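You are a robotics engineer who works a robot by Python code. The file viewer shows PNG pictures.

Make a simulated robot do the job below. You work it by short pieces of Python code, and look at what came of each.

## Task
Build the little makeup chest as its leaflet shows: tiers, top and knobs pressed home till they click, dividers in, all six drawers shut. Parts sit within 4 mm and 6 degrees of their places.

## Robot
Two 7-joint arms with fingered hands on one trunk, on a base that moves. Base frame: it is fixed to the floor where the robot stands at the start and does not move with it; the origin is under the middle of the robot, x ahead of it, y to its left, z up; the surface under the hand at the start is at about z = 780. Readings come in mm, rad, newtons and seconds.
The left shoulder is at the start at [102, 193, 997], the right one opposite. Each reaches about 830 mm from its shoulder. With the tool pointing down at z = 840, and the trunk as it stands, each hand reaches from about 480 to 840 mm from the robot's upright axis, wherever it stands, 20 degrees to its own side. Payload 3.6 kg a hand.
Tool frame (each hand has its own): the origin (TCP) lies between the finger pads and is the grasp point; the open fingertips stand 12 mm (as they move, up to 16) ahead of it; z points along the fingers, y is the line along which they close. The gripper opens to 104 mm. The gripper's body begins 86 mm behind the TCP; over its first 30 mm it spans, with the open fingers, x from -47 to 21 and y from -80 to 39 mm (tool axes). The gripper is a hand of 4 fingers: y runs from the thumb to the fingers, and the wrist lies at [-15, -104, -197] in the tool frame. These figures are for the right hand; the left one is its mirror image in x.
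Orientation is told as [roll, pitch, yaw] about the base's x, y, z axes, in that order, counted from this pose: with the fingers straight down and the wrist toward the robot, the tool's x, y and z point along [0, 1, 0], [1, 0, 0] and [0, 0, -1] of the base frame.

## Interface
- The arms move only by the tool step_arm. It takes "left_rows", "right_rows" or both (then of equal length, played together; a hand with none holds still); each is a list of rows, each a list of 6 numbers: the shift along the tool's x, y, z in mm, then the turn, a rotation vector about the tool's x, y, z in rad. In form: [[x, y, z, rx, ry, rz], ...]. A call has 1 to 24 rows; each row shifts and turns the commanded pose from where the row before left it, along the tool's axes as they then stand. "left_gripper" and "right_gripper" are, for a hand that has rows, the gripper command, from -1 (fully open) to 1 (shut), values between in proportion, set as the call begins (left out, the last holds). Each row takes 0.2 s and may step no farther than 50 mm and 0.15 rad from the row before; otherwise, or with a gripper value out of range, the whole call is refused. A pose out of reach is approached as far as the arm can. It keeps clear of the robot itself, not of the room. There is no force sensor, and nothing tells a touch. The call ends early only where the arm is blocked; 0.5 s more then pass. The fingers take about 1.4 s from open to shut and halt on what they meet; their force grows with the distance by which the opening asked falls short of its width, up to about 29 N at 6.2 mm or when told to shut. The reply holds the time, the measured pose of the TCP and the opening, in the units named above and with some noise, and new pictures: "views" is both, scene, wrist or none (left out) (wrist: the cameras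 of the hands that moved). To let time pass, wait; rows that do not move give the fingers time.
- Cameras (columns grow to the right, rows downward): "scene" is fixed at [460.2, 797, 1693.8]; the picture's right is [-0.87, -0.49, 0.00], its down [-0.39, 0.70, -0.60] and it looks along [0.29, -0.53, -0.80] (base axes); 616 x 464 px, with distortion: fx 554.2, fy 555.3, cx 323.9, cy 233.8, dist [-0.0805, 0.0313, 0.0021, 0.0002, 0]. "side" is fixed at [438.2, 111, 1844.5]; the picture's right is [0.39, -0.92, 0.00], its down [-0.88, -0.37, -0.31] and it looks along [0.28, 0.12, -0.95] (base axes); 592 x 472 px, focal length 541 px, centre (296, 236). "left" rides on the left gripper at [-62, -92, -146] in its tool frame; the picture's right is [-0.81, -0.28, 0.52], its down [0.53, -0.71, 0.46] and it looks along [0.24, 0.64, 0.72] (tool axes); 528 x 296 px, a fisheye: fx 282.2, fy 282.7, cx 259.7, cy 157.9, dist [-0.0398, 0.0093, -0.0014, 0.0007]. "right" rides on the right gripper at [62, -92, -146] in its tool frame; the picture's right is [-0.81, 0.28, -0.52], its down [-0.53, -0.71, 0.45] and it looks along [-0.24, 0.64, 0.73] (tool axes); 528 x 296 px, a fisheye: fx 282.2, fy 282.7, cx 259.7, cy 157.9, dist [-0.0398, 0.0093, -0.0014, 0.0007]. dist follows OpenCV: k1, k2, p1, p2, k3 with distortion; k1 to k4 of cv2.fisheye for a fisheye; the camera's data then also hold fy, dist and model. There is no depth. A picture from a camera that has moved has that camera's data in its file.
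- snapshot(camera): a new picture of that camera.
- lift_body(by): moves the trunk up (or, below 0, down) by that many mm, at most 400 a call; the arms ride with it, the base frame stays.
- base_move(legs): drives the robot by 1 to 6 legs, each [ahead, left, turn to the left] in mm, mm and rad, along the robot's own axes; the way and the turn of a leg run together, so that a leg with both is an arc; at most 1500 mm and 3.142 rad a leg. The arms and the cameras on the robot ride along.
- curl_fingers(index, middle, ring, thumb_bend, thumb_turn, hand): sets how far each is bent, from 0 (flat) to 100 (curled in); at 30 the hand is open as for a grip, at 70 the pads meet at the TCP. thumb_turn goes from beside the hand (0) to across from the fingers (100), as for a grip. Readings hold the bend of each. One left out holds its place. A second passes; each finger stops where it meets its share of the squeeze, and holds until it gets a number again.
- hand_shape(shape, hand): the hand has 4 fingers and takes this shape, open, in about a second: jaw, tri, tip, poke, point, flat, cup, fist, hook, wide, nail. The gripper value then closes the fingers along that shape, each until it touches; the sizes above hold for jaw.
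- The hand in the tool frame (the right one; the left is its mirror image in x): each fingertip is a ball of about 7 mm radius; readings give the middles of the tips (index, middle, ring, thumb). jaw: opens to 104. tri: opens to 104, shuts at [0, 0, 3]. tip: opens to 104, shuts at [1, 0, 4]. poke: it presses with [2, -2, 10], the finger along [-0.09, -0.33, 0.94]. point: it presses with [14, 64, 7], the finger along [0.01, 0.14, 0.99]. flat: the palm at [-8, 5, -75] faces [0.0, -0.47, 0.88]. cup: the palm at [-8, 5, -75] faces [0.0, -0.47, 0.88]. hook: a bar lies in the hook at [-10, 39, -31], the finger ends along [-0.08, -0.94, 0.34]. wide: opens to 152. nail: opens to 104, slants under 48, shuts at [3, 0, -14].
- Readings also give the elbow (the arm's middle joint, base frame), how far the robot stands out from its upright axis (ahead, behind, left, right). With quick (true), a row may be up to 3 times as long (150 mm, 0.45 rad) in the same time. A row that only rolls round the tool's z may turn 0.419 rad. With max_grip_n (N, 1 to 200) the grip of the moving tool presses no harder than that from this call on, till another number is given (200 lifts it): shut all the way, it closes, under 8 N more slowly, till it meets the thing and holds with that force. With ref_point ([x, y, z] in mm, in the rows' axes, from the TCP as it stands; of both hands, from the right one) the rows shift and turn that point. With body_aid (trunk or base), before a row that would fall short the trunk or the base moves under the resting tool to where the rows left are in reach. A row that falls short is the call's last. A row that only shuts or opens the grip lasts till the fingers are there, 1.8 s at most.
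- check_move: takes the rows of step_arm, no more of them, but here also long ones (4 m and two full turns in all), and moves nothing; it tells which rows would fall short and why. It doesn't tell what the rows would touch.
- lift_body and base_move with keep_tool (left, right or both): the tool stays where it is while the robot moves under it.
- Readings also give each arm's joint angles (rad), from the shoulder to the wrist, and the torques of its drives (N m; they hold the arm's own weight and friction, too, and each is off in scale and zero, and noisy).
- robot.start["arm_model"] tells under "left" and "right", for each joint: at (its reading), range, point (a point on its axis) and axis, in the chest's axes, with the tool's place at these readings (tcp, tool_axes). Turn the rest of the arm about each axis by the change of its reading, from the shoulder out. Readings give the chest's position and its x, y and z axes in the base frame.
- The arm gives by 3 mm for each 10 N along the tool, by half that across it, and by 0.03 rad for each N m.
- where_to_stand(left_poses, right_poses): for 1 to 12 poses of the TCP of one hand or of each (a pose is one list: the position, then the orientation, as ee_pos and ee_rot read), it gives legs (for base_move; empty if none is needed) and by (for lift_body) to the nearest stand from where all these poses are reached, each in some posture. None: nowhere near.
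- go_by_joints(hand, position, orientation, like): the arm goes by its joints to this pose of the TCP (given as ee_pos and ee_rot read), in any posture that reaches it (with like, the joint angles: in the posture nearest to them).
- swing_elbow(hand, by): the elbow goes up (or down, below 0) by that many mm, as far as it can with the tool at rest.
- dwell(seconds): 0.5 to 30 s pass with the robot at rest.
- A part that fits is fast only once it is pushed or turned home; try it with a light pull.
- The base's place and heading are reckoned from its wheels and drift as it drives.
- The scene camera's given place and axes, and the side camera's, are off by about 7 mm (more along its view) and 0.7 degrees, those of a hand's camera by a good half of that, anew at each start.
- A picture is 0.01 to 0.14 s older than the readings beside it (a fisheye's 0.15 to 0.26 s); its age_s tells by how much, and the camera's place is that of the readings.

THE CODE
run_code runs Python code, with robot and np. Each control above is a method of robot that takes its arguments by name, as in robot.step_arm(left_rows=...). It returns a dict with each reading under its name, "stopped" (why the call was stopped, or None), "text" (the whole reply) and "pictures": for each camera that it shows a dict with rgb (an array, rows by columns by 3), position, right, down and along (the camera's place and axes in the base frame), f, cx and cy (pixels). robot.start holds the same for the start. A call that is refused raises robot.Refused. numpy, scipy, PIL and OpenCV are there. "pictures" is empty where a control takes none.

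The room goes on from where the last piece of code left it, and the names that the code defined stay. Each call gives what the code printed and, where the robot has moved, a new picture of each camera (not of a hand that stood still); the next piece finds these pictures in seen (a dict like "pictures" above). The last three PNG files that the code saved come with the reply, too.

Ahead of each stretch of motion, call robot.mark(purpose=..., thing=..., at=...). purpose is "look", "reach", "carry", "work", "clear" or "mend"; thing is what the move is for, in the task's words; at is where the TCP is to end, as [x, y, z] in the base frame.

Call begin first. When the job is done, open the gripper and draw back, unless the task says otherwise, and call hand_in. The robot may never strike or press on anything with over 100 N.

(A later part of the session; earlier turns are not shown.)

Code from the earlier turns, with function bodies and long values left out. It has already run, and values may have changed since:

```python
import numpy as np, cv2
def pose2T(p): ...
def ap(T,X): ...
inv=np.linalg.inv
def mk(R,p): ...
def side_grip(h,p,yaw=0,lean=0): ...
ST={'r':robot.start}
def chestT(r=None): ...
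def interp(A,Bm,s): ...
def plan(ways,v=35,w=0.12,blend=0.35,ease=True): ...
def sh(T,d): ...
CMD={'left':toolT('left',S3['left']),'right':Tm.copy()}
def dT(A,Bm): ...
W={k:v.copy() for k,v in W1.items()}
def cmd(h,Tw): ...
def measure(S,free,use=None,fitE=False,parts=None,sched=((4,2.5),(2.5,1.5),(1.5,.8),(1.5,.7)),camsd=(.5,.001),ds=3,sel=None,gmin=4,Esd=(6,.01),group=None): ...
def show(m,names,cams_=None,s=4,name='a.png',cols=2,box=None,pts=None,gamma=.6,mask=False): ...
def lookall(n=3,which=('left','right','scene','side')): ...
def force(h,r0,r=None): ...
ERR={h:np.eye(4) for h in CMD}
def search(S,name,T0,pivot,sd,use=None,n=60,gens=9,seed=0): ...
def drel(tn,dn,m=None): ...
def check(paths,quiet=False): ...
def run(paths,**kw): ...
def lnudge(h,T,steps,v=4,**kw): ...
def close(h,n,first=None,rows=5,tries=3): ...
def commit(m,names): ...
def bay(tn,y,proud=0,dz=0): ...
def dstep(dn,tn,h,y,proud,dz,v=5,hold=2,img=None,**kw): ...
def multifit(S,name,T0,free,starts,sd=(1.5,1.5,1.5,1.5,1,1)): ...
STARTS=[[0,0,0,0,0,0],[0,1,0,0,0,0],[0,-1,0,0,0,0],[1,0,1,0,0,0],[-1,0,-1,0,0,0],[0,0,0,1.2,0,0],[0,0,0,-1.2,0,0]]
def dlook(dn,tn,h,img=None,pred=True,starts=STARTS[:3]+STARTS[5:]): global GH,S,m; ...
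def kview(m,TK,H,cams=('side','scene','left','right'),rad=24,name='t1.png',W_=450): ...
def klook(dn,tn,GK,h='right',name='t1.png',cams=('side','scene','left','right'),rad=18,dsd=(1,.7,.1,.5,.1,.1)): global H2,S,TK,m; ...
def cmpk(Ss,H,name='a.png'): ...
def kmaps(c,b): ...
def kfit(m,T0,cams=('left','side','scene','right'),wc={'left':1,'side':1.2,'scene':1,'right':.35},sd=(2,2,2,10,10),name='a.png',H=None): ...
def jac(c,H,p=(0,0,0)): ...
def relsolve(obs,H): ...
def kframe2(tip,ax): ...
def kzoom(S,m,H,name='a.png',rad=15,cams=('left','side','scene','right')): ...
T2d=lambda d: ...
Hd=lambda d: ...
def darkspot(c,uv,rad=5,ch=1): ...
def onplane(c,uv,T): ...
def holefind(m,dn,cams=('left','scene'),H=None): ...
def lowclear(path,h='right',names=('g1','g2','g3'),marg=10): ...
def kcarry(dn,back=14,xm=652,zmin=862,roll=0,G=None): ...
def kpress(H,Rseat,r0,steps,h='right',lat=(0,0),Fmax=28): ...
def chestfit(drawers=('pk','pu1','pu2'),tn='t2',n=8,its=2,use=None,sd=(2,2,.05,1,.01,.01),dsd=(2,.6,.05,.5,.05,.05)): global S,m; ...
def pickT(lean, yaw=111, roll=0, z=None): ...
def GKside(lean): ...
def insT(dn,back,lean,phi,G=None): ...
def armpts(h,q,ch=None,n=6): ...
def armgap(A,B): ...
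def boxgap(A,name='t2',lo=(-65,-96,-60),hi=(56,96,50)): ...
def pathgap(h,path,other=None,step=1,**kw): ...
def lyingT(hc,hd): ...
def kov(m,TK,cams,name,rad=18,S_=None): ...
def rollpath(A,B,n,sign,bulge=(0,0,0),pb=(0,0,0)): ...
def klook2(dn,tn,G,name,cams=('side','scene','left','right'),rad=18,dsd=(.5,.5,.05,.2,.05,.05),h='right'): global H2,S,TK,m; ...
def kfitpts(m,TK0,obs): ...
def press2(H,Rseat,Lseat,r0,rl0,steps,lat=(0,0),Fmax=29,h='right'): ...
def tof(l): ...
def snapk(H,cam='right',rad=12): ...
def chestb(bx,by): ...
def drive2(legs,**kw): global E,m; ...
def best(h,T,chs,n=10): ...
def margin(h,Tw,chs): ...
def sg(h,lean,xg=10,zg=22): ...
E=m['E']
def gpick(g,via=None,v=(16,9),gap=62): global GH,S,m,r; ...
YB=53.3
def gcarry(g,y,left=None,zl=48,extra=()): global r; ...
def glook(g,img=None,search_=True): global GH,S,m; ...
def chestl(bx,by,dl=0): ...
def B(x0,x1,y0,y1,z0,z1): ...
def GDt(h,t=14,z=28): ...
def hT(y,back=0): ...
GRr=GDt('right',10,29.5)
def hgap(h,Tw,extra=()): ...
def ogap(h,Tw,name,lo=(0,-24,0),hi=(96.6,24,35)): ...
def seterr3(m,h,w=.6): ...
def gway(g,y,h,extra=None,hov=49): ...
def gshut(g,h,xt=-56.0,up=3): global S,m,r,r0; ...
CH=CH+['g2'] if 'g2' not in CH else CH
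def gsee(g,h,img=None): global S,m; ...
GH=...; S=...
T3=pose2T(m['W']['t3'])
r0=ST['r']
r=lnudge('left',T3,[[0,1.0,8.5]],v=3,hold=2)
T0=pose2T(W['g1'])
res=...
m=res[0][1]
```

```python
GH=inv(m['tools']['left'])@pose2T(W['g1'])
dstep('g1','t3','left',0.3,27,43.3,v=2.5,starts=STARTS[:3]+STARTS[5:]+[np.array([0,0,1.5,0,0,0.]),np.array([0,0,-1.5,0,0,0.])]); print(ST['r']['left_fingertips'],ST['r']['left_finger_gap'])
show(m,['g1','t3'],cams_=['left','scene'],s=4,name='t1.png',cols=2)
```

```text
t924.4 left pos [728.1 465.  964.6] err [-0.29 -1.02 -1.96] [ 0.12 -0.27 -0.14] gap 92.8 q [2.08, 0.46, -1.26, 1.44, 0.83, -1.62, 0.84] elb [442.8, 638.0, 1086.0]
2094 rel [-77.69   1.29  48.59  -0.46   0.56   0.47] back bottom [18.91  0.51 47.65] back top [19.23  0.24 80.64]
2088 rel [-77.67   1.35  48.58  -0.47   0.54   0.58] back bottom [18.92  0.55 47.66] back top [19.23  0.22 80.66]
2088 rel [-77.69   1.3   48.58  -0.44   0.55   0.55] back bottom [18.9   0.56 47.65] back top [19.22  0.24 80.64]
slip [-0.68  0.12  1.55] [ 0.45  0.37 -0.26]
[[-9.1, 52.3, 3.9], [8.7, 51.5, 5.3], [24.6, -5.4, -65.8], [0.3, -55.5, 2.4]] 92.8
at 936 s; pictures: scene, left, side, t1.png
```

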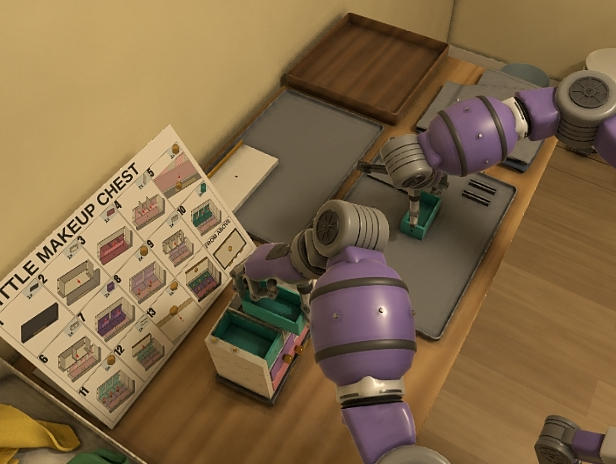

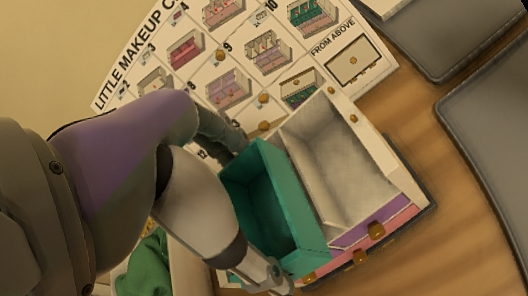

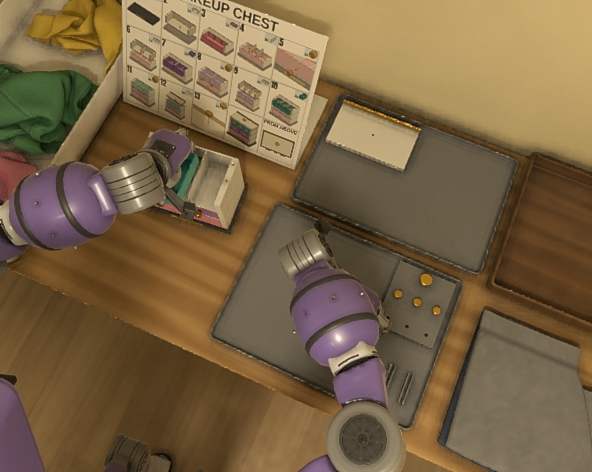

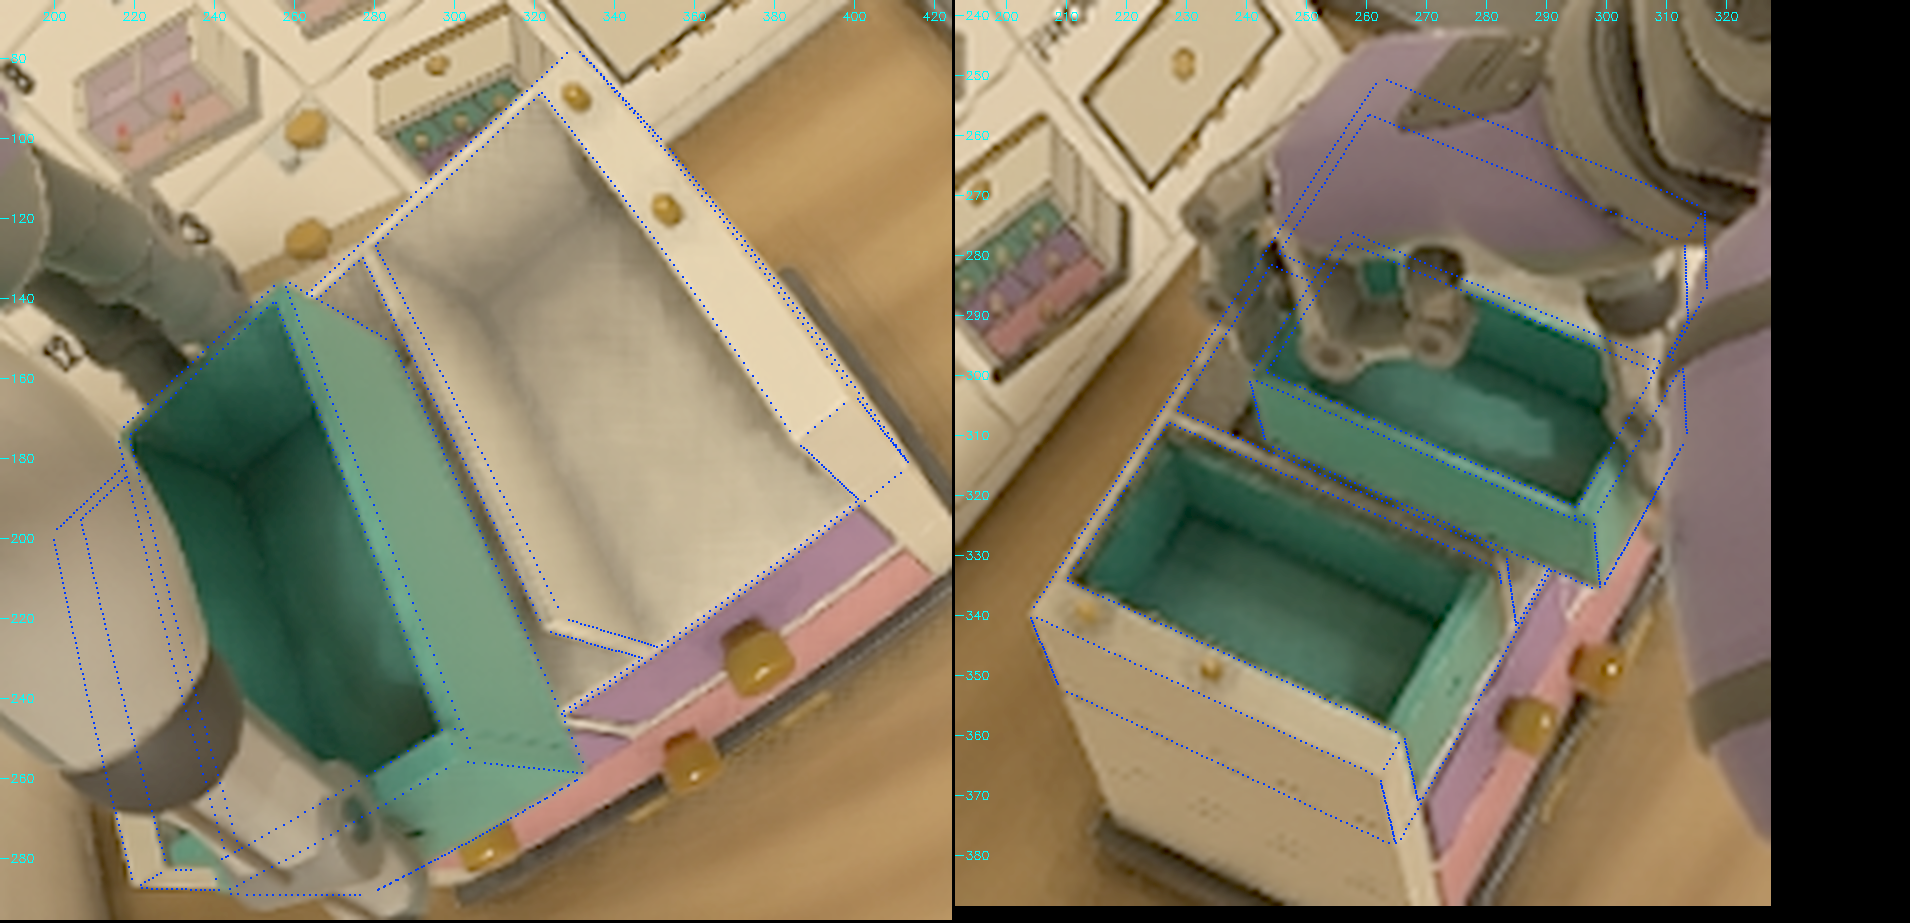

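View /workdir/runs/start0/t1.png

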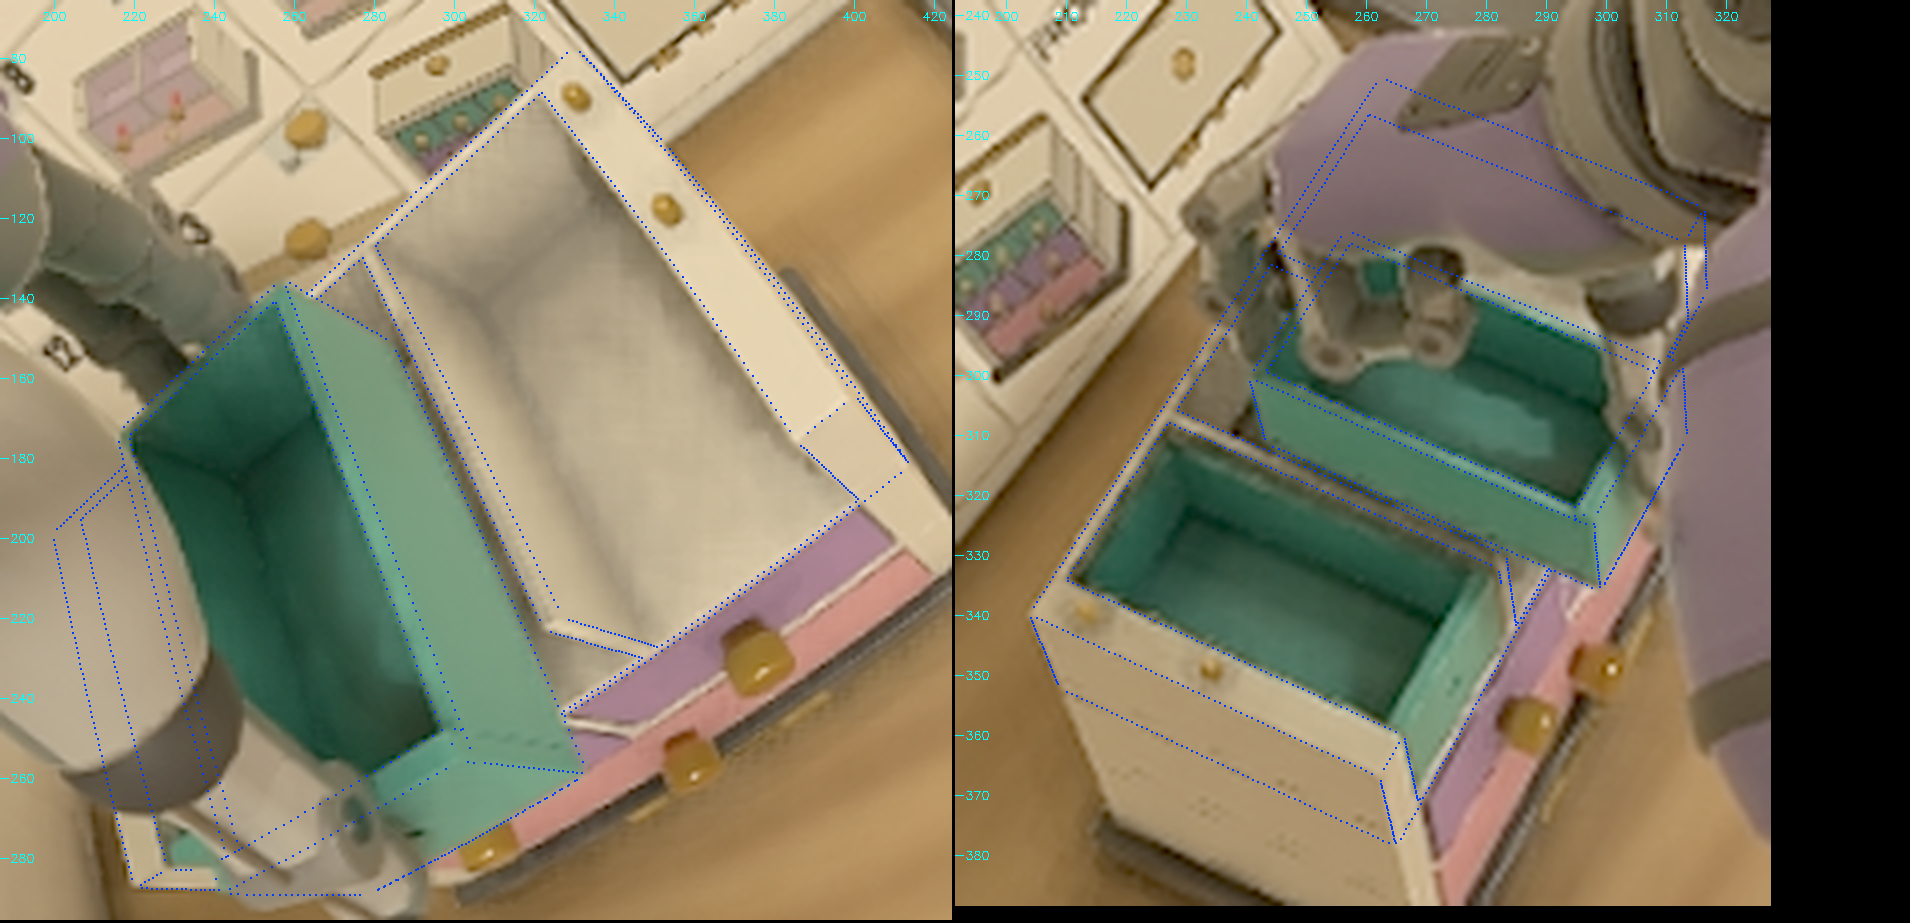

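```python
T3=pose2T(m['W']['t3']); r0=ST['r']
r=lnudge('left',T3,[[0,-.9,-4.2]],v=2,hold=2); print('F',force('left',r0).round(1),r['left_fingertips'])
dlook('g1','t3','left',starts=STARTS[:3]+STARTS[5:]+[np.array([0,0,1.5,0,0,0.]),np.array([0,0,-1.5,0,0,0.])])
```

```text
t939.5 left pos [729.4 465.  959.6] err [ 0.94 -0.13 -2.76] [ 0.12 -0.27 -0.14] gap 92.7 q [2.1, 0.47, -1.3, 1.44, 0.86, -1.61, 0.86] elb [443.1, 642.1, 1091.8]
F [ 0.3  0.1 -0.1] [[-9.1, 52.3, 3.9], [8.7, 51.5, 5.3], [24.6, -5.4, -65.8], [0.3, -55.5, 2.4]]
1885 rel [-77.24   1.36  44.27  -0.19   0.51   1.25] back bottom [19.35  1.04 43.41] back top [19.64  0.32 76.4 ]
1884 rel [-77.24   1.35  44.29  -0.2    0.52   1.15] back bottom [19.35  1.01 43.42] back top [19.65  0.35 76.41]
1883 rel [-77.21   1.3   44.18  -0.2    0.45   1.12] back bottom [19.38  0.97 43.41] back top [19.64  0.32 76.41]
slip [ 0.12  0.49 -0.28] [ 0.77 -0.03  0.25]
at 951 s; pictures: scene, left, side
```

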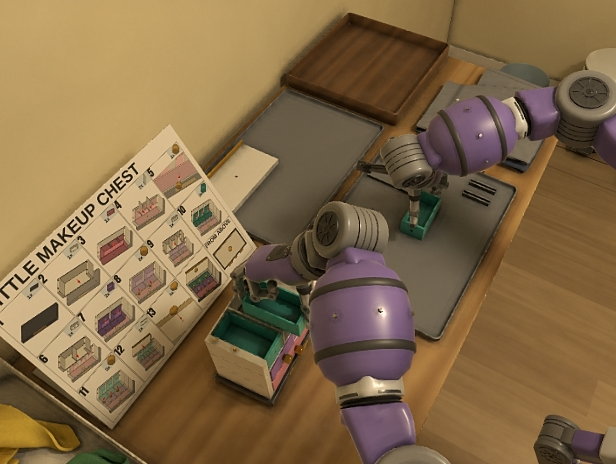

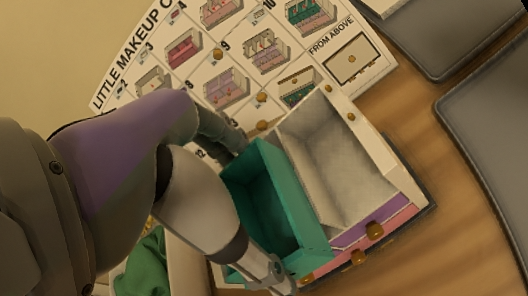

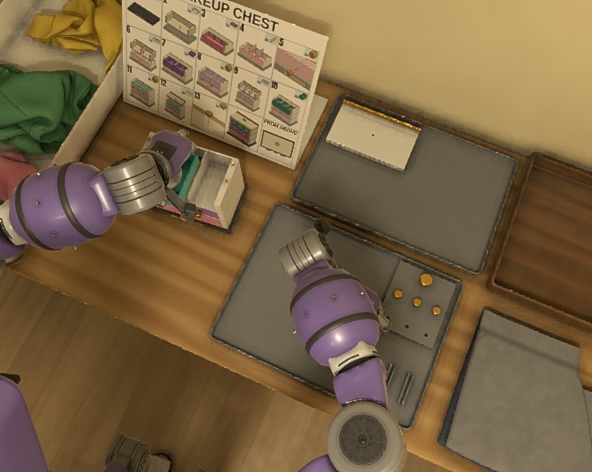

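```python
r=lnudge('left',T3,[[0,-1.3,-.7],[0,-1.3,-4.5]],v=1.5,hold=1); F=force('left',r0); print('F',F.round(1),r['left_fingertips'])
if F[2]>-2.5:
    r=lnudge('left',T3,[[0,0,-4]],v=2,hold=1); F=force('left',r0); print('F',F.round(1),r['left_fingertips'])
dlook('g1','t3','left')
```

```text
t955.1 left pos [728.5 464.6 955.9] err [-0.06  0.77 -1.96] [ 0.23 -0.27 -0.14] gap 94.5 q [2.1, 0.47, -1.3, 1.45, 0.86, -1.61, 0.87] elb [445.4, 643.2, 1089.2]
F [-0.1 -0.3  0.2] [[-8.1, 52.2, 5.3], [8.7, 51.5, 5.3], [24.6, -5.4, -65.8], [0.3, -56.0, 2.0]]
t956.4 left pos [729.2 464.6 952.3] err [ 0.64  0.76 -1.56] [ 0.12 -0.27 -0.14] gap 94.5 q [2.09, 0.47, -1.3, 1.45, 0.85, -1.6, 0.87] elb [444.6, 639.1, 1084.9]
F [ 0.3 -0.2  0.1] [[-8.8, 51.7, 4.1], [8.7, 51.5, 5.3], [24.6, -5.4, -65.8], [-0.2, -57.6, 2.3]]
1447 rel [-78.34  -0.52  35.65  -0.02   0.41   1.15] back bottom [18.26 -0.55 34.96] back top [18.49 -1.21 67.95]
1446 rel [-78.33  -0.3   35.71  -0.05   0.31   1.35] back bottom [18.27 -0.38 35.19] back top [18.44 -1.16 68.18]
1445 rel [-78.32  -0.47  35.65   0.01   0.4    1.3 ] back bottom [18.28 -0.45 34.97] back top [18.51 -1.2  67.96]
slip [ 0.04 -0.35 -0.42] [-0.18 -0.05  0.2 ]
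at 968 s; pictures: scene, left, side
```

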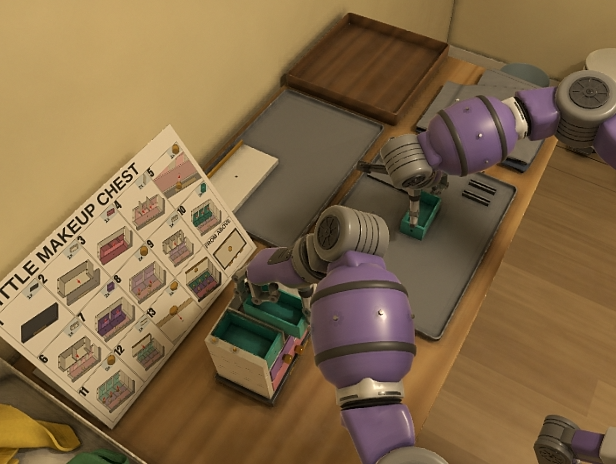

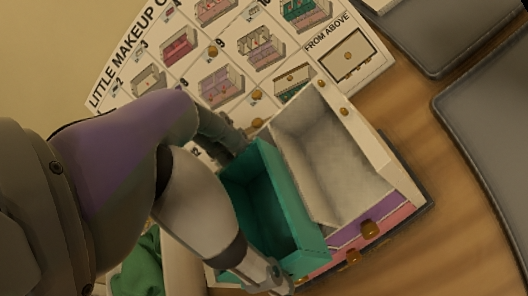

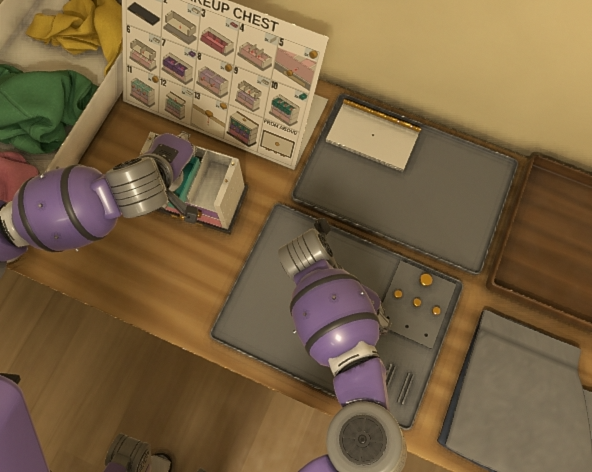

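```python
robot.mark(purpose='carry',thing='second green drawer',at=(bay('t3',0,27,.7)@inv(GH))[:3,3].round().tolist())
r=lnudge('left',T3,[[0,.5,-14],[0,.6,-27],[0,.6,-31]],v=[5,5,2],hold=1); F=force('left',r0); print('F',F.round(1))
dlook('g1','t3','left')
zz=(inv(pose2T(m['W']['t3']))@pose2T(W['g1']))[2,3]
if zz<6 and F[2]>-7:
    gshut('g1','left',xt=-55.5,up=2)
show(m,['g1','t3'],cams_=['left','scene','side'],s=3,name='t2.png',cols=3)
```

```text
t971.2 left pos [730.2 465.8 921.3] err [ 1.7   1.35 -1.56] [ 0.13 -0.39 -0.14] gap 92.2 q [2.03, 0.48, -1.32, 1.46, 0.81, -1.56, 0.9] elb [440.4, 642.5, 1068.8]
F [ 0.2 -0.4 -0.9]
1061 rel [-77.53   1.19   4.17  -0.3    0.5    0.6 ] back bottom [19.06  0.68  3.32] back top [19.35  0.33 36.31]
1061 rel [-77.49   1.22   4.09  -0.34   0.38   0.63] back bottom [19.1   0.64  3.45] back top [19.32  0.28 36.44]
1055 rel [-77.57   0.96   4.28  -0.32   0.69   0.19] back bottom [19.02  0.42  3.12] back top [19.42  0.3  36.12]
slip [ 0.03  0.4  -0.39] [-0.51  0.24 -0.35]
open 101.9 [[-8.9, 56.0, 3.2], [10.0, 57.5, 5.7], [24.6, -5.4, -65.8], [0.8, -60.8, 1.3]] [31.0, 31.0, 100.0, 23.0, 97.0]
thumb [-89.22   2.12  35.26]
gaps [(10, 0), (-5, 16)]
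t989.3 left pos [759.4 464.2 937.9] err [ 0.02  0.55 -1.83] [ 0.07 -0.24  0.05] gap 102.8 q [2.01, 0.52, -1.35, 1.56, 0.58, -1.42, 0.99] elb [437.1, 658.2, 1061.8]
F [1.5 0.4 0.1] [-0.2, -61.2, 1.1]
1006 rel [-49.62   1.07   3.86  -0.15   0.01   0.02] back bottom [46.98  0.82  3.84] back top [46.99  0.81 36.84]
990 rel [-49.06   0.87   3.77   0.05   0.02   0.01] back bottom [47.54  0.96  3.75] back top [47.55  0.95 36.75]
794 rel [-53.06   1.     3.86  -0.07   0.01   0.01] back bottom [43.54  0.88  3.84] back top [43.55  0.88 36.84]
thumb now [-57.34   0.33  33.02]
at 1001 s; pictures: scene, left, side
```

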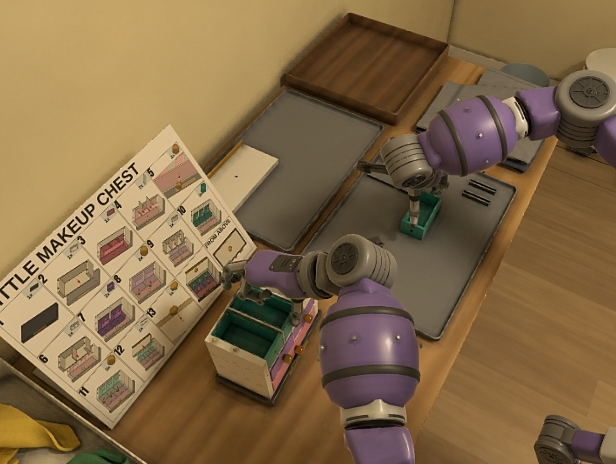

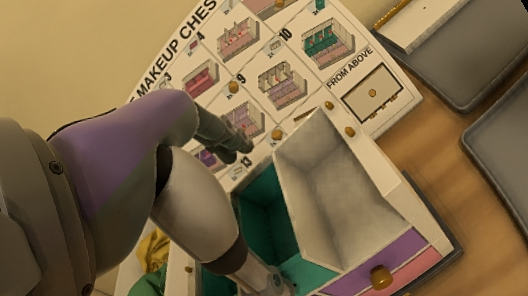

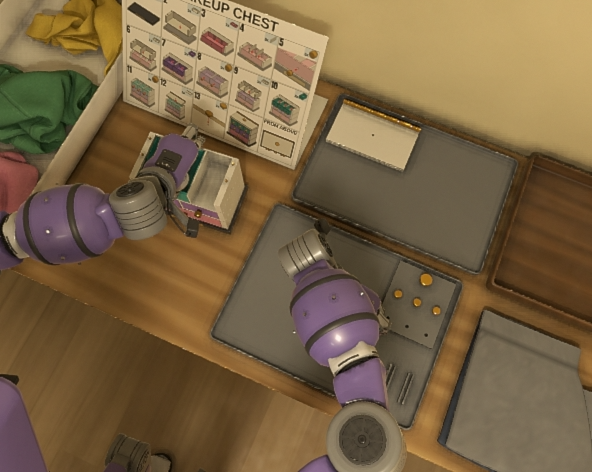

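```python
commit(m,['g1']); CH=CH+['g1'] if 'g1' not in CH else CH
ERR['left']=mk(np.eye(3),[0,0,2.2])
T3=pose2T(W['t3']); TL=E@CMD['left']@ERR['left']
Lwait=T3@side_grip('left',[0,120,88],0,20)
l0=sh(TL,[-8,1,16]); l1=interp(TL,Lwait,.45); l1[:3,3]=[748,525,985]
pl=plan({'left':[cmd('left',T) for T in (l0,l1,Lwait)]},v=[10,26,22],w=.14,blend=.45)['left']
print([hgap('left',E@T@ERR['left'])[0] for T in pl])
gsee('g3','right'); old=ERR['right'].copy(); seterr3(m,'right',.7); print(ERR['right'][:3,3])
Tg=pose2T(W['g3'])@GRr
pr=plan({'right':[cmd('right',sh(Tg,[0,0,19])),cmd('right',Tg)]},v=[5,6],w=.1)['right']
n=max(len(pl),len(pr)); p={'left':pl+[pl[-1]]*(n-len(pl)),'right':[CMD['right']]*(n-len(pr))+pr}
pathgap('left',p['left'],p['right'],step=3,name='t3',lo=(-68,-96,-100)); print(check(p), margin('left',Lwait,chestT()))
```

```text
[-1, 4, 10, 15, 20, 26, 32, 40, 46, 43, 39, 36, 32, 31]
n 5077 med 0.218
g3 [642.34 122.96 785.11 -89.21  -0.04   0.04] d [-0.05 -0.11  0.01 -0.01 -0.01  0.01] sd [0.26 0.25 0.1  0.17 0.09 0.1 ]
cams {'left': [0.98, 0.34, 2.11, 0.09, 0.08, -0.25], 'right': [-0.15, -0.45, 0.33, 0.02, -0.02, -0.02], 'scene': [0.3, 0.11, -0.16, 0.01, 0.0, -0.03], 'side': [0.05, -0.03, 0.01, -0.01, 0.0, 0.01]} E [ 0. -0.  0.]
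[[-0.01  1.   -0.01 47.86]
 [ 0.98  0.01 -0.18 -3.12]
 [-0.18 -0.01 -0.98 58.57]] ee [46.67 -4.59 58.27] tips [[105.9, 5.3, 54.2], [106.3, -12.0, 55.9], [41.4, -18.2, 118.7], [-11.4, -3.4, 58.3]] [31.0, 30.0, 95.0, 13.0, 97.0]
[-2.81 -0.27 -0.47]
0 [757.0, 461.0, 944.0] chest (-10, 20) arm (112, 21, 11) table 143 q [2.0, 0.5, -1.3, 1.6, 0.6, -1.4, 1.0]
3 [750.0, 483.0, 966.0] chest (12, 20) arm (163, 21, 11) table 165 q [2.0, 0.7, -1.3, 1.7, 0.7, -1.3, 0.7]
6 [748.0, 520.0, 982.0] chest (28, 20) arm (252, 21, 11) table 181 q [2.1, 0.8, -1.3, 1.6, 1.1, -1.0, 0.1]
9 [748.0, 550.0, 982.0] chest (28, 20) arm (275, 16, 11) table 181 q [2.1, 0.8, -1.2, 1.4, 1.6, -1.0, -0.6]
12 [749.0, 579.0, 977.0] chest (27, 20) arm (275, 0, 0) table 176 q [2.1, 0.7, -1.2, 1.0, 1.8, -1.3, -1.3]
13 [749.0, 583.0, 976.0] chest (29, 20) arm (275, 0, 0) table 175 q [2.1, 0.7, -1.2, 1.0, 1.9, -1.4, -1.4]
14 rows: every row is in reach
True (0.72, 1, [404, 714, 1124])
at 1014 s; pictures: scene, side
```

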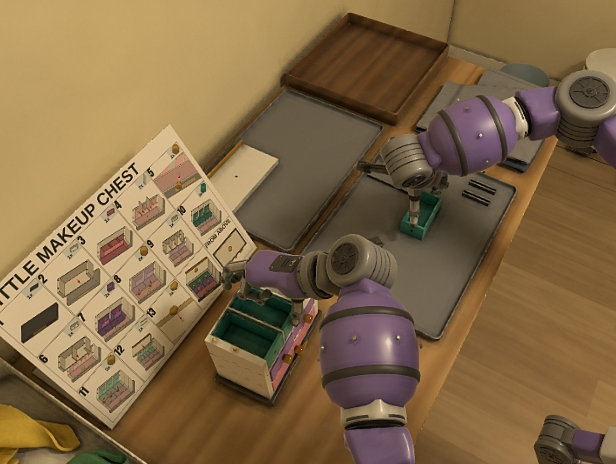

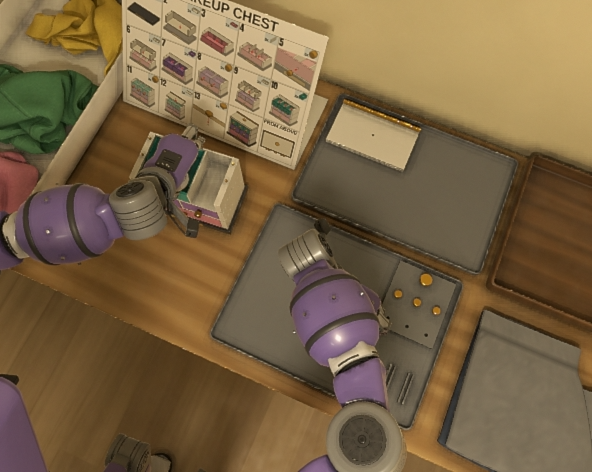

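```python
robot.mark(purpose='reach',thing='third green drawer',at=Tg[:3,3].round().tolist())
r=run(p,hold=2)
Tp=pose2T(W['g3']); gsee('g3','right')
e=(inv(pose2T(W['g3']))@m['tools']['right'])[:3,3]-GRr[:3,3]; print(e)
if np.abs(e).max()<3 and np.abs(dT(Tp,pose2T(W['g3']))[:3]).max()<1.5:
    r=close('right',14,rows=4)
    S=lookall(5); m=measure(S,{'g3':[1,1,.3,1.5,.5,.5]},camsd=(1.5,.002)); commit(m,['g3']); GH=inv(m['tools']['right'])@pose2T(W['g3']); print(np.round(inv(GH)[:3],2))
    A_=pose2T(W['g3']); Bb=bay('t3',-YB,27,49); Cc=mk(np.eye(3),[48.3,0,0])
    ex=[]
    for s_,pos in((.3,[640,150,860]),(.8,[650,310,945])):
        c_=interp(A_@Cc,Bb@Cc,s_); c_[:3,3]=pos; ex.append(c_@inv(Cc))
    p=gway('g3',-YB,'right',extra=ex); check(p); pathgap('right',p['right'],step=3,name='t3',lo=(-68,-96,-100))
```

```text
t1018.8 left pos [748.5 585.5 974.1] err [ 0.7  -0.31 -2.02] [-0.02 -0.19 -0.03] gap 100.5 q [2.09, 0.71, -1.14, 0.95, 1.84, -1.38, -1.4] elb [404.9, 709.8, 1090.2]
t1018.8 right pos [646.1  77.7 813.7] err [-1.53  1.09 -0.  ] [ 0.28  0.25 -0.1 ] gap 97.3 q [2.2, 0.5, -1.94, 1.28, 1.35, -1.81, 2.26] elb [443.0, 15.0, 1099.1]
n 6111 med 0.226
g3 [642.4  121.52 785.12 -89.33  -0.04   0.06] d [ 0.06 -1.45  0.01 -0.12 -0.    0.02] sd [0.27 0.29 0.1  0.19 0.1  0.1 ]
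cams {'left': [2.09, -0.4, 0.91, -0.0, -0.14, -0.04], 'right': [-0.7, -0.59, 0.9, -0.03, 0.0, -0.03], 'scene': [0.24, 0.09, -0.05, 0.01, 0.0, -0.03], 'side': [0.04, -0.02, 0.02, -0.0, -0.0, 0.01]} E [-0. -0.  0.]
[[ 0.    1.   -0.   46.69]
 [ 0.98 -0.   -0.17  3.02]
 [-0.17 -0.   -0.98 29.2 ]] ee [46.02  1.25 28.54] tips [[104.8, 11.0, 25.5], [105.1, -6.3, 27.1], [39.4, -12.3, 89.1], [-13.1, 3.2, 28.4]] [31.0, 30.0, 95.0, 12.0, 97.0]
[-1.61  3.02 -0.3 ]
at 1020 s; pictures: scene, right, left, side
```

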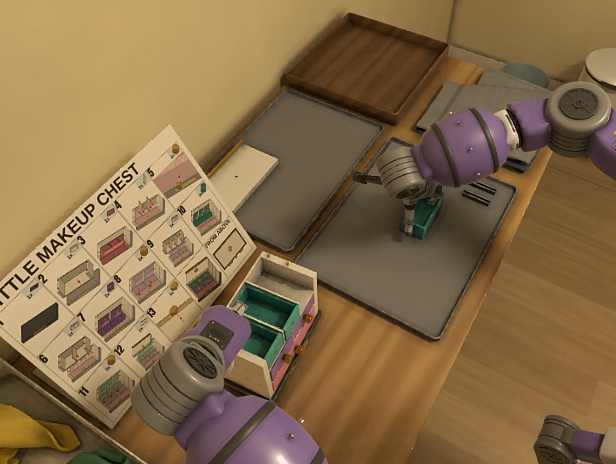

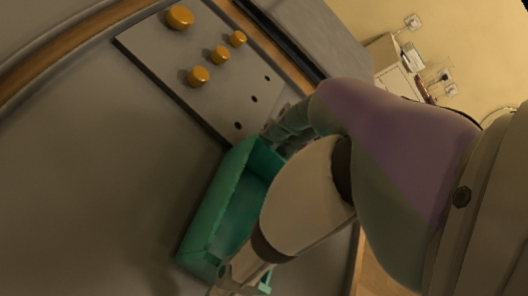

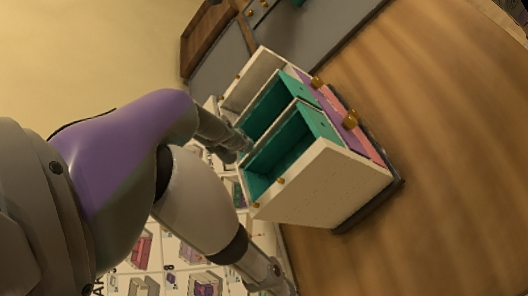

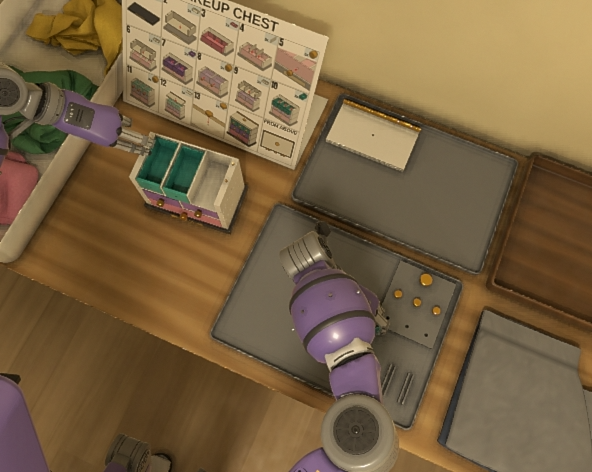

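```python
r=close('right',14,first=inv(E)[:3,:3]@pose2T(W['g3'])[:3,:3]@np.array([0.6,-2.6,-.5]),rows=5); print(r['right_bend'])
S=lookall(5); out=multifit(S,'g3',pose2T(W['g3']),{},[np.zeros(6),np.array([1.5,0,0,0,0,0.]),np.array([-1.5,0,0,0,0,0.]),np.array([0,-1.5,0,0,0,0.])],sd=(1.5,1.5,.3,1.5,.5,.5)); m=out[0][1]
for sc,mm in out[:3]: print(round(sc),np.round(mm['W']['g3'],1))
GH=inv(m['tools']['right'])@pose2T(W['g3']); print(np.round(inv(GH)[:3],2),ap(inv(GH),r['right_fingertips']).round(1).tolist())
A_=pose2T(W['g3']); Bb=bay('t3',-YB,27,49); Cc=mk(np.eye(3),[48.3,0,0])
ex=[]
for s_,pos in((.3,[640,150,860]),(.8,[650,310,945])):
    c_=interp(A_@Cc,Bb@Cc,s_); c_[:3,3]=pos; ex.append(c_@inv(Cc))
seterr3(m,'right',1.)
p=gway('g3',-YB,'right',extra=ex); check(p); pathgap('right',p['right'],step=3,name='t3',lo=(-68,-96,-100))
show(m,['g3'],cams_=['right','scene'],s=3,name='t1.png',cols=2)
```

```text
gap 92.9 [[9.9, 53.2, 4.4], [-9.7, 53.6, 4.2], [-24.8, -6.7, -62.1], [-0.1, -56.0, 3.0]]
[35.0, 34.0, 99.0, 33.0, 98.0]
1071 [639.7 122.  785.1 -88.8   0.    0.3]
1059 [639.9 122.2 785.1 -89.    0.    0.2]
978 [640.3 121.4 785.1 -89.4   0.1   0.3]
[[ 0.01  1.   -0.   48.04]
 [ 0.98 -0.01 -0.18  2.89]
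 [-0.18 -0.   -0.98 28.91]] [[101.3, 11.3, 22.7], [101.5, -8.0, 26.4], [41.3, -10.4, 94.4], [-8.0, 2.8, 26.1]]
[(174, 243), (176, 242), (167, 234), (148, 219), (132, 204), (120, 190), (113, 175), (110, 161), (112, 148), (118, 134), (128, 122), (137, 112), (126, 104), (102, 84), (81, 60), (62, 38), (47, 18), (36, 9), (32, 9), (32, 9), (31, 8), (29, 7), (27, 4), (26, 3)]
24 rows: every row is in reach
0 [643.0, 74.0, 816.0] chest (151, 11) arm (275, 0, 0) table 15 q [2.2, 0.5, -1.9, 1.3, 1.3, -1.8, 2.3]
3 [643.0, 97.0, 843.0] chest (137, 21) arm (275, 0, 0) table 42 q [2.3, 0.5, -1.9, 1.4, 1.3, -1.8, 2.2]
6 [643.0, 145.0, 881.0] chest (97, 21) arm (233, 21, 16) table 80 q [2.3, 0.5, -1.9, 1.5, 1.3, -1.8, 2.1]
9 [645.0, 201.0, 914.0] chest (100, 21) arm (187, 21, 16) table 113 q [2.4, 0.4, -1.9, 1.6, 1.3, -1.8, 1.9]
12 [648.0, 260.0, 945.0] chest (97, 20) arm (164, 21, 16) table 144 q [2.5, 0.3, -1.8, 1.6, 1.3, -1.7, 1.7]
15 [659.0, 317.0, 969.0] chest (51, 20) arm (153, 21, 15) table 168 q [2.5, 0.2, -1.8, 1.6, 1.2, -1.6, 1.5]
18 [692.0, 370.0, 973.0] chest (19, 20) arm (117, 21, 15) table 172 q [2.4, 0.1, -1.8, 1.3, 1.2, -1.5, 1.3]
21 [725.0, 410.0, 970.0] chest (16, 20) arm (78, 15, 16) table 169 q [2.4, -0.0, -1.7, 1.1, 1.2, -1.3, 1.0]
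23 [734.0, 411.0, 966.0] chest (12, 20) arm (76, 21, 15) table 165 q [2.4, -0.1, -1.7, 1.0, 1.2, -1.3, 1.0]
at 1022 s; pictures: scene, right, side, t1.png
```

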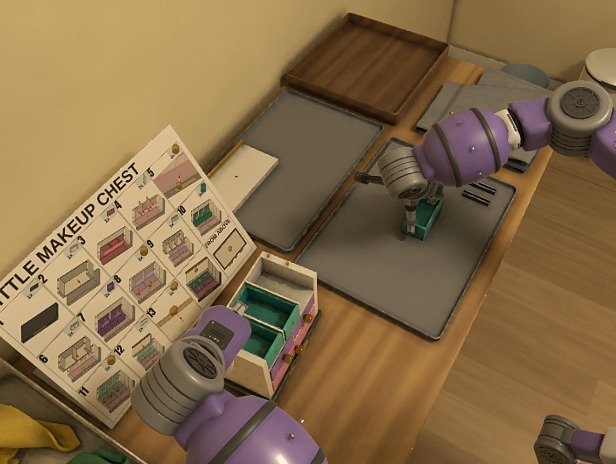

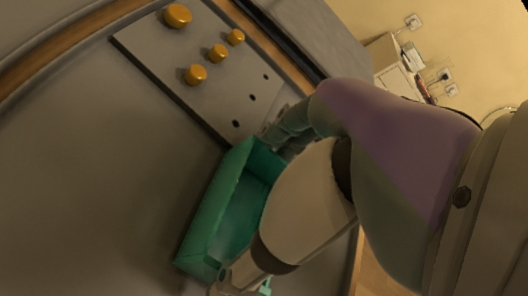

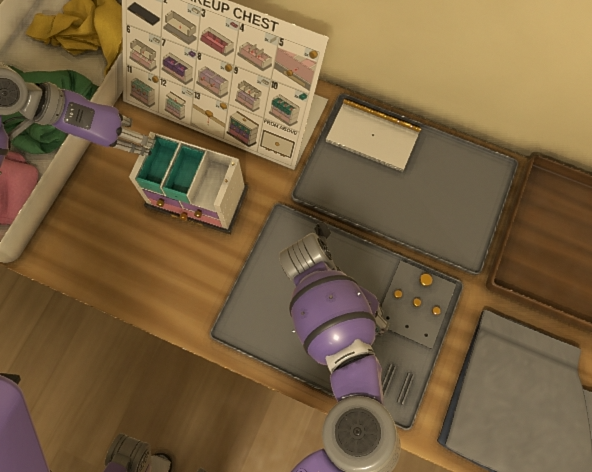

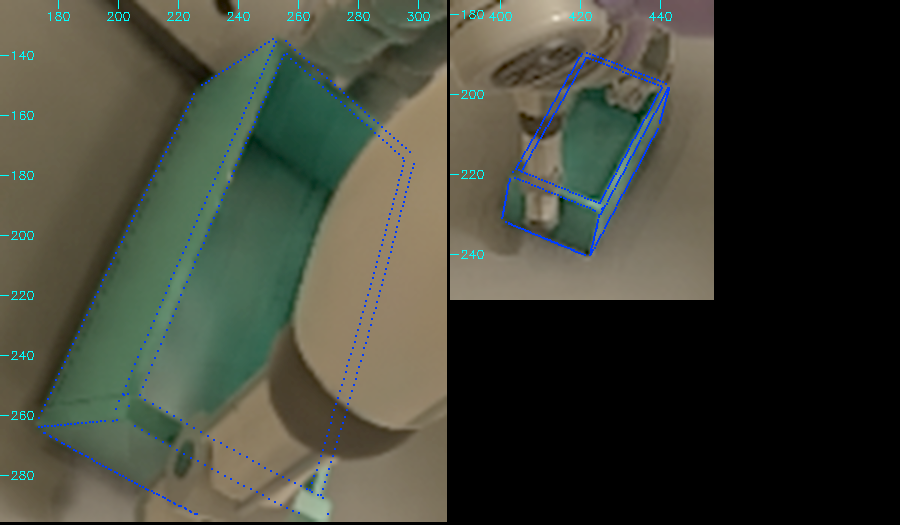

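```python
robot.mark(purpose='carry',thing='third green drawer',at=(bay('t3',-YB,27,.7)@inv(GH))[:3,3].round().tolist())
p=gway('g3',-YB,'right',extra=ex,hov=50)
r=run(p,hold=2); print(r['right_fingertips'])
ST2=STARTS[:3]+STARTS[5:]+[np.array([0,0,1.5,0,0,0.]),np.array([0,0,-1.5,0,0,0.])]
dlook('g3','t3','right',starts=ST2)
show(m,['g3','t3'],s=3,name='t2.png',cols=2)
```

```text
[(174, 243), (176, 242), (167, 234), (148, 219), (132, 204), (120, 190), (113, 175), (110, 161), (112, 148), (118, 134), (128, 122), (137, 112), (126, 104), (102, 84), (81, 60), (62, 38), (47, 19), (36, 10), (32, 10), (32, 10), (32, 9), (30, 8), (28, 5), (27, 4)]
t1027.8 right pos [733.6 413.8 967.3] err [-0.4   0.44 -0.13] [0.1  0.05 0.23] gap 91.8 q [2.34, -0.06, -1.69, 1.0, 1.17, -1.35, 0.99] elb [460.7, 191.4, 1156.7]
[[9.9, 53.2, 4.4], [-7.1, 52.6, 4.0], [-25.4, -3.7, -66.0], [-1.3, -55.0, 3.1]]
2567 rel [-77.41 -53.25  51.33   0.96   0.04   1.15] back bottom [ 19.18 -51.62  51.26] back top [ 19.22 -52.28  84.26]
2566 rel [-77.41 -53.15  51.17   0.92  -0.05   1.34] back bottom [ 19.18 -51.6   51.26] back top [ 19.16 -52.37  84.25]
2565 rel [-77.4  -53.21  51.24   0.94  -0.01   1.21] back bottom [ 19.18 -51.62  51.26] back top [ 19.19 -52.31  84.25]
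slip [-0.16 -0.47 -1.37] [1.   0.24 0.63]
at 1028 s; pictures: scene, right, side, t2.png
```

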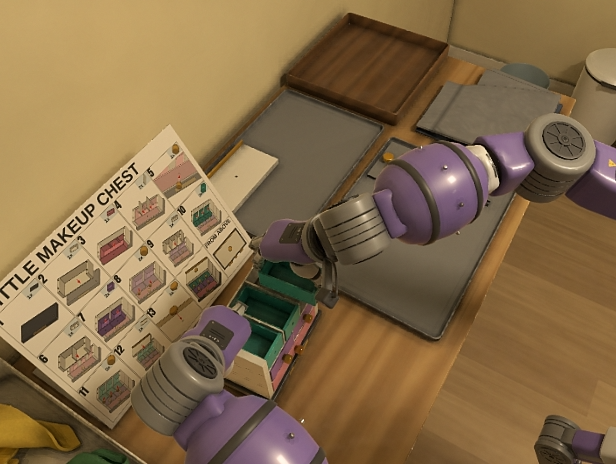

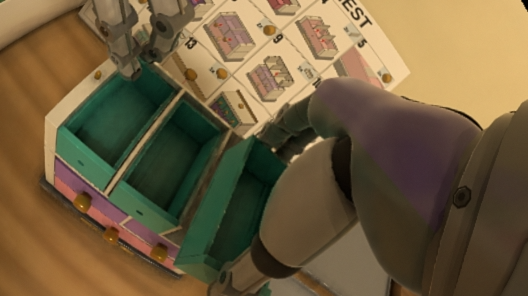

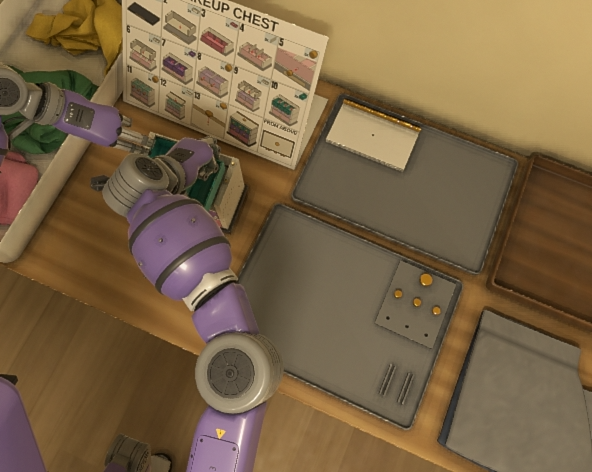

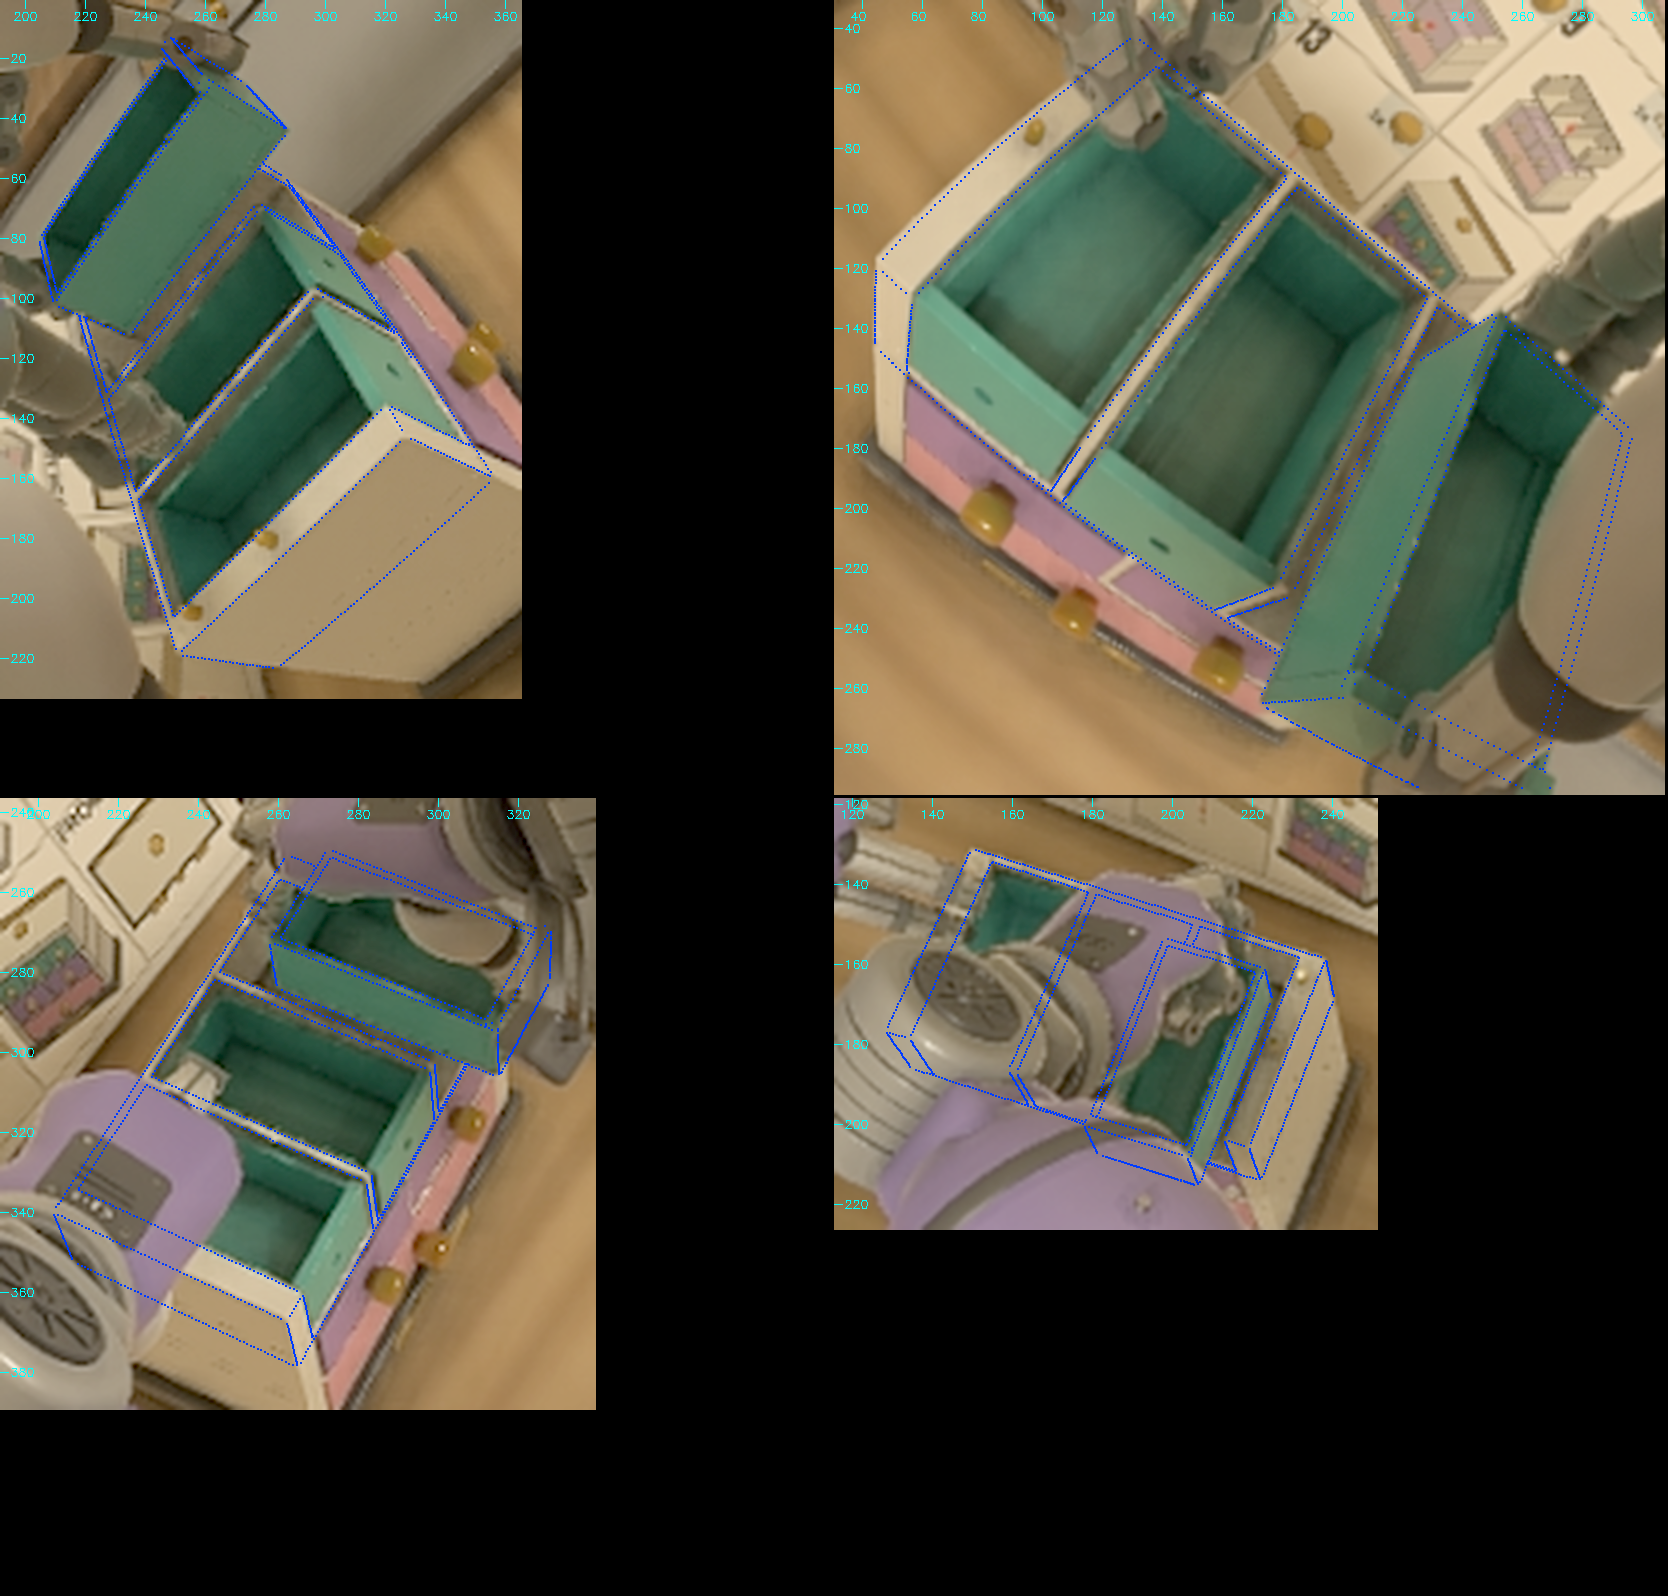

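```python
dstep('g3','t3','right',-YB,27,42.3,v=2.5,starts=ST2); print(ST['r']['right_fingertips'])
```

```text
t1029.2 right pos [734.1 413.8 962.1] err [-0.33  0.68  0.3 ] [0.32 0.3  0.32] gap 91.9 q [2.31, -0.07, -1.62, 0.98, 1.1, -1.4, 0.98] elb [460.3, 191.7, 1143.0]
2523 rel [-77.3  -52.14  46.37  -0.75  -0.21   1.  ] back bottom [ 19.3  -53.4   46.72] back top [ 19.17 -53.98  79.72]
2520 rel [-77.29 -52.02  46.39  -0.81  -0.21   1.08] back bottom [ 19.3  -53.39  46.74] back top [ 19.17 -54.01  79.73]
2520 rel [-77.28 -52.01  46.34  -0.78  -0.23   1.22] back bottom [ 19.31 -53.32  46.73] back top [ 19.16 -54.02  79.72]
slip [-0.48  2.16  1.57] [ 0.6 -0.1 -0.9]
[[8.4, 52.2, 3.7], [-9.2, 52.1, 4.7], [-25.4, -3.7, -66.0], [-0.6, -56.0, 3.1]]
at 1029 s; pictures: scene, right, side
```

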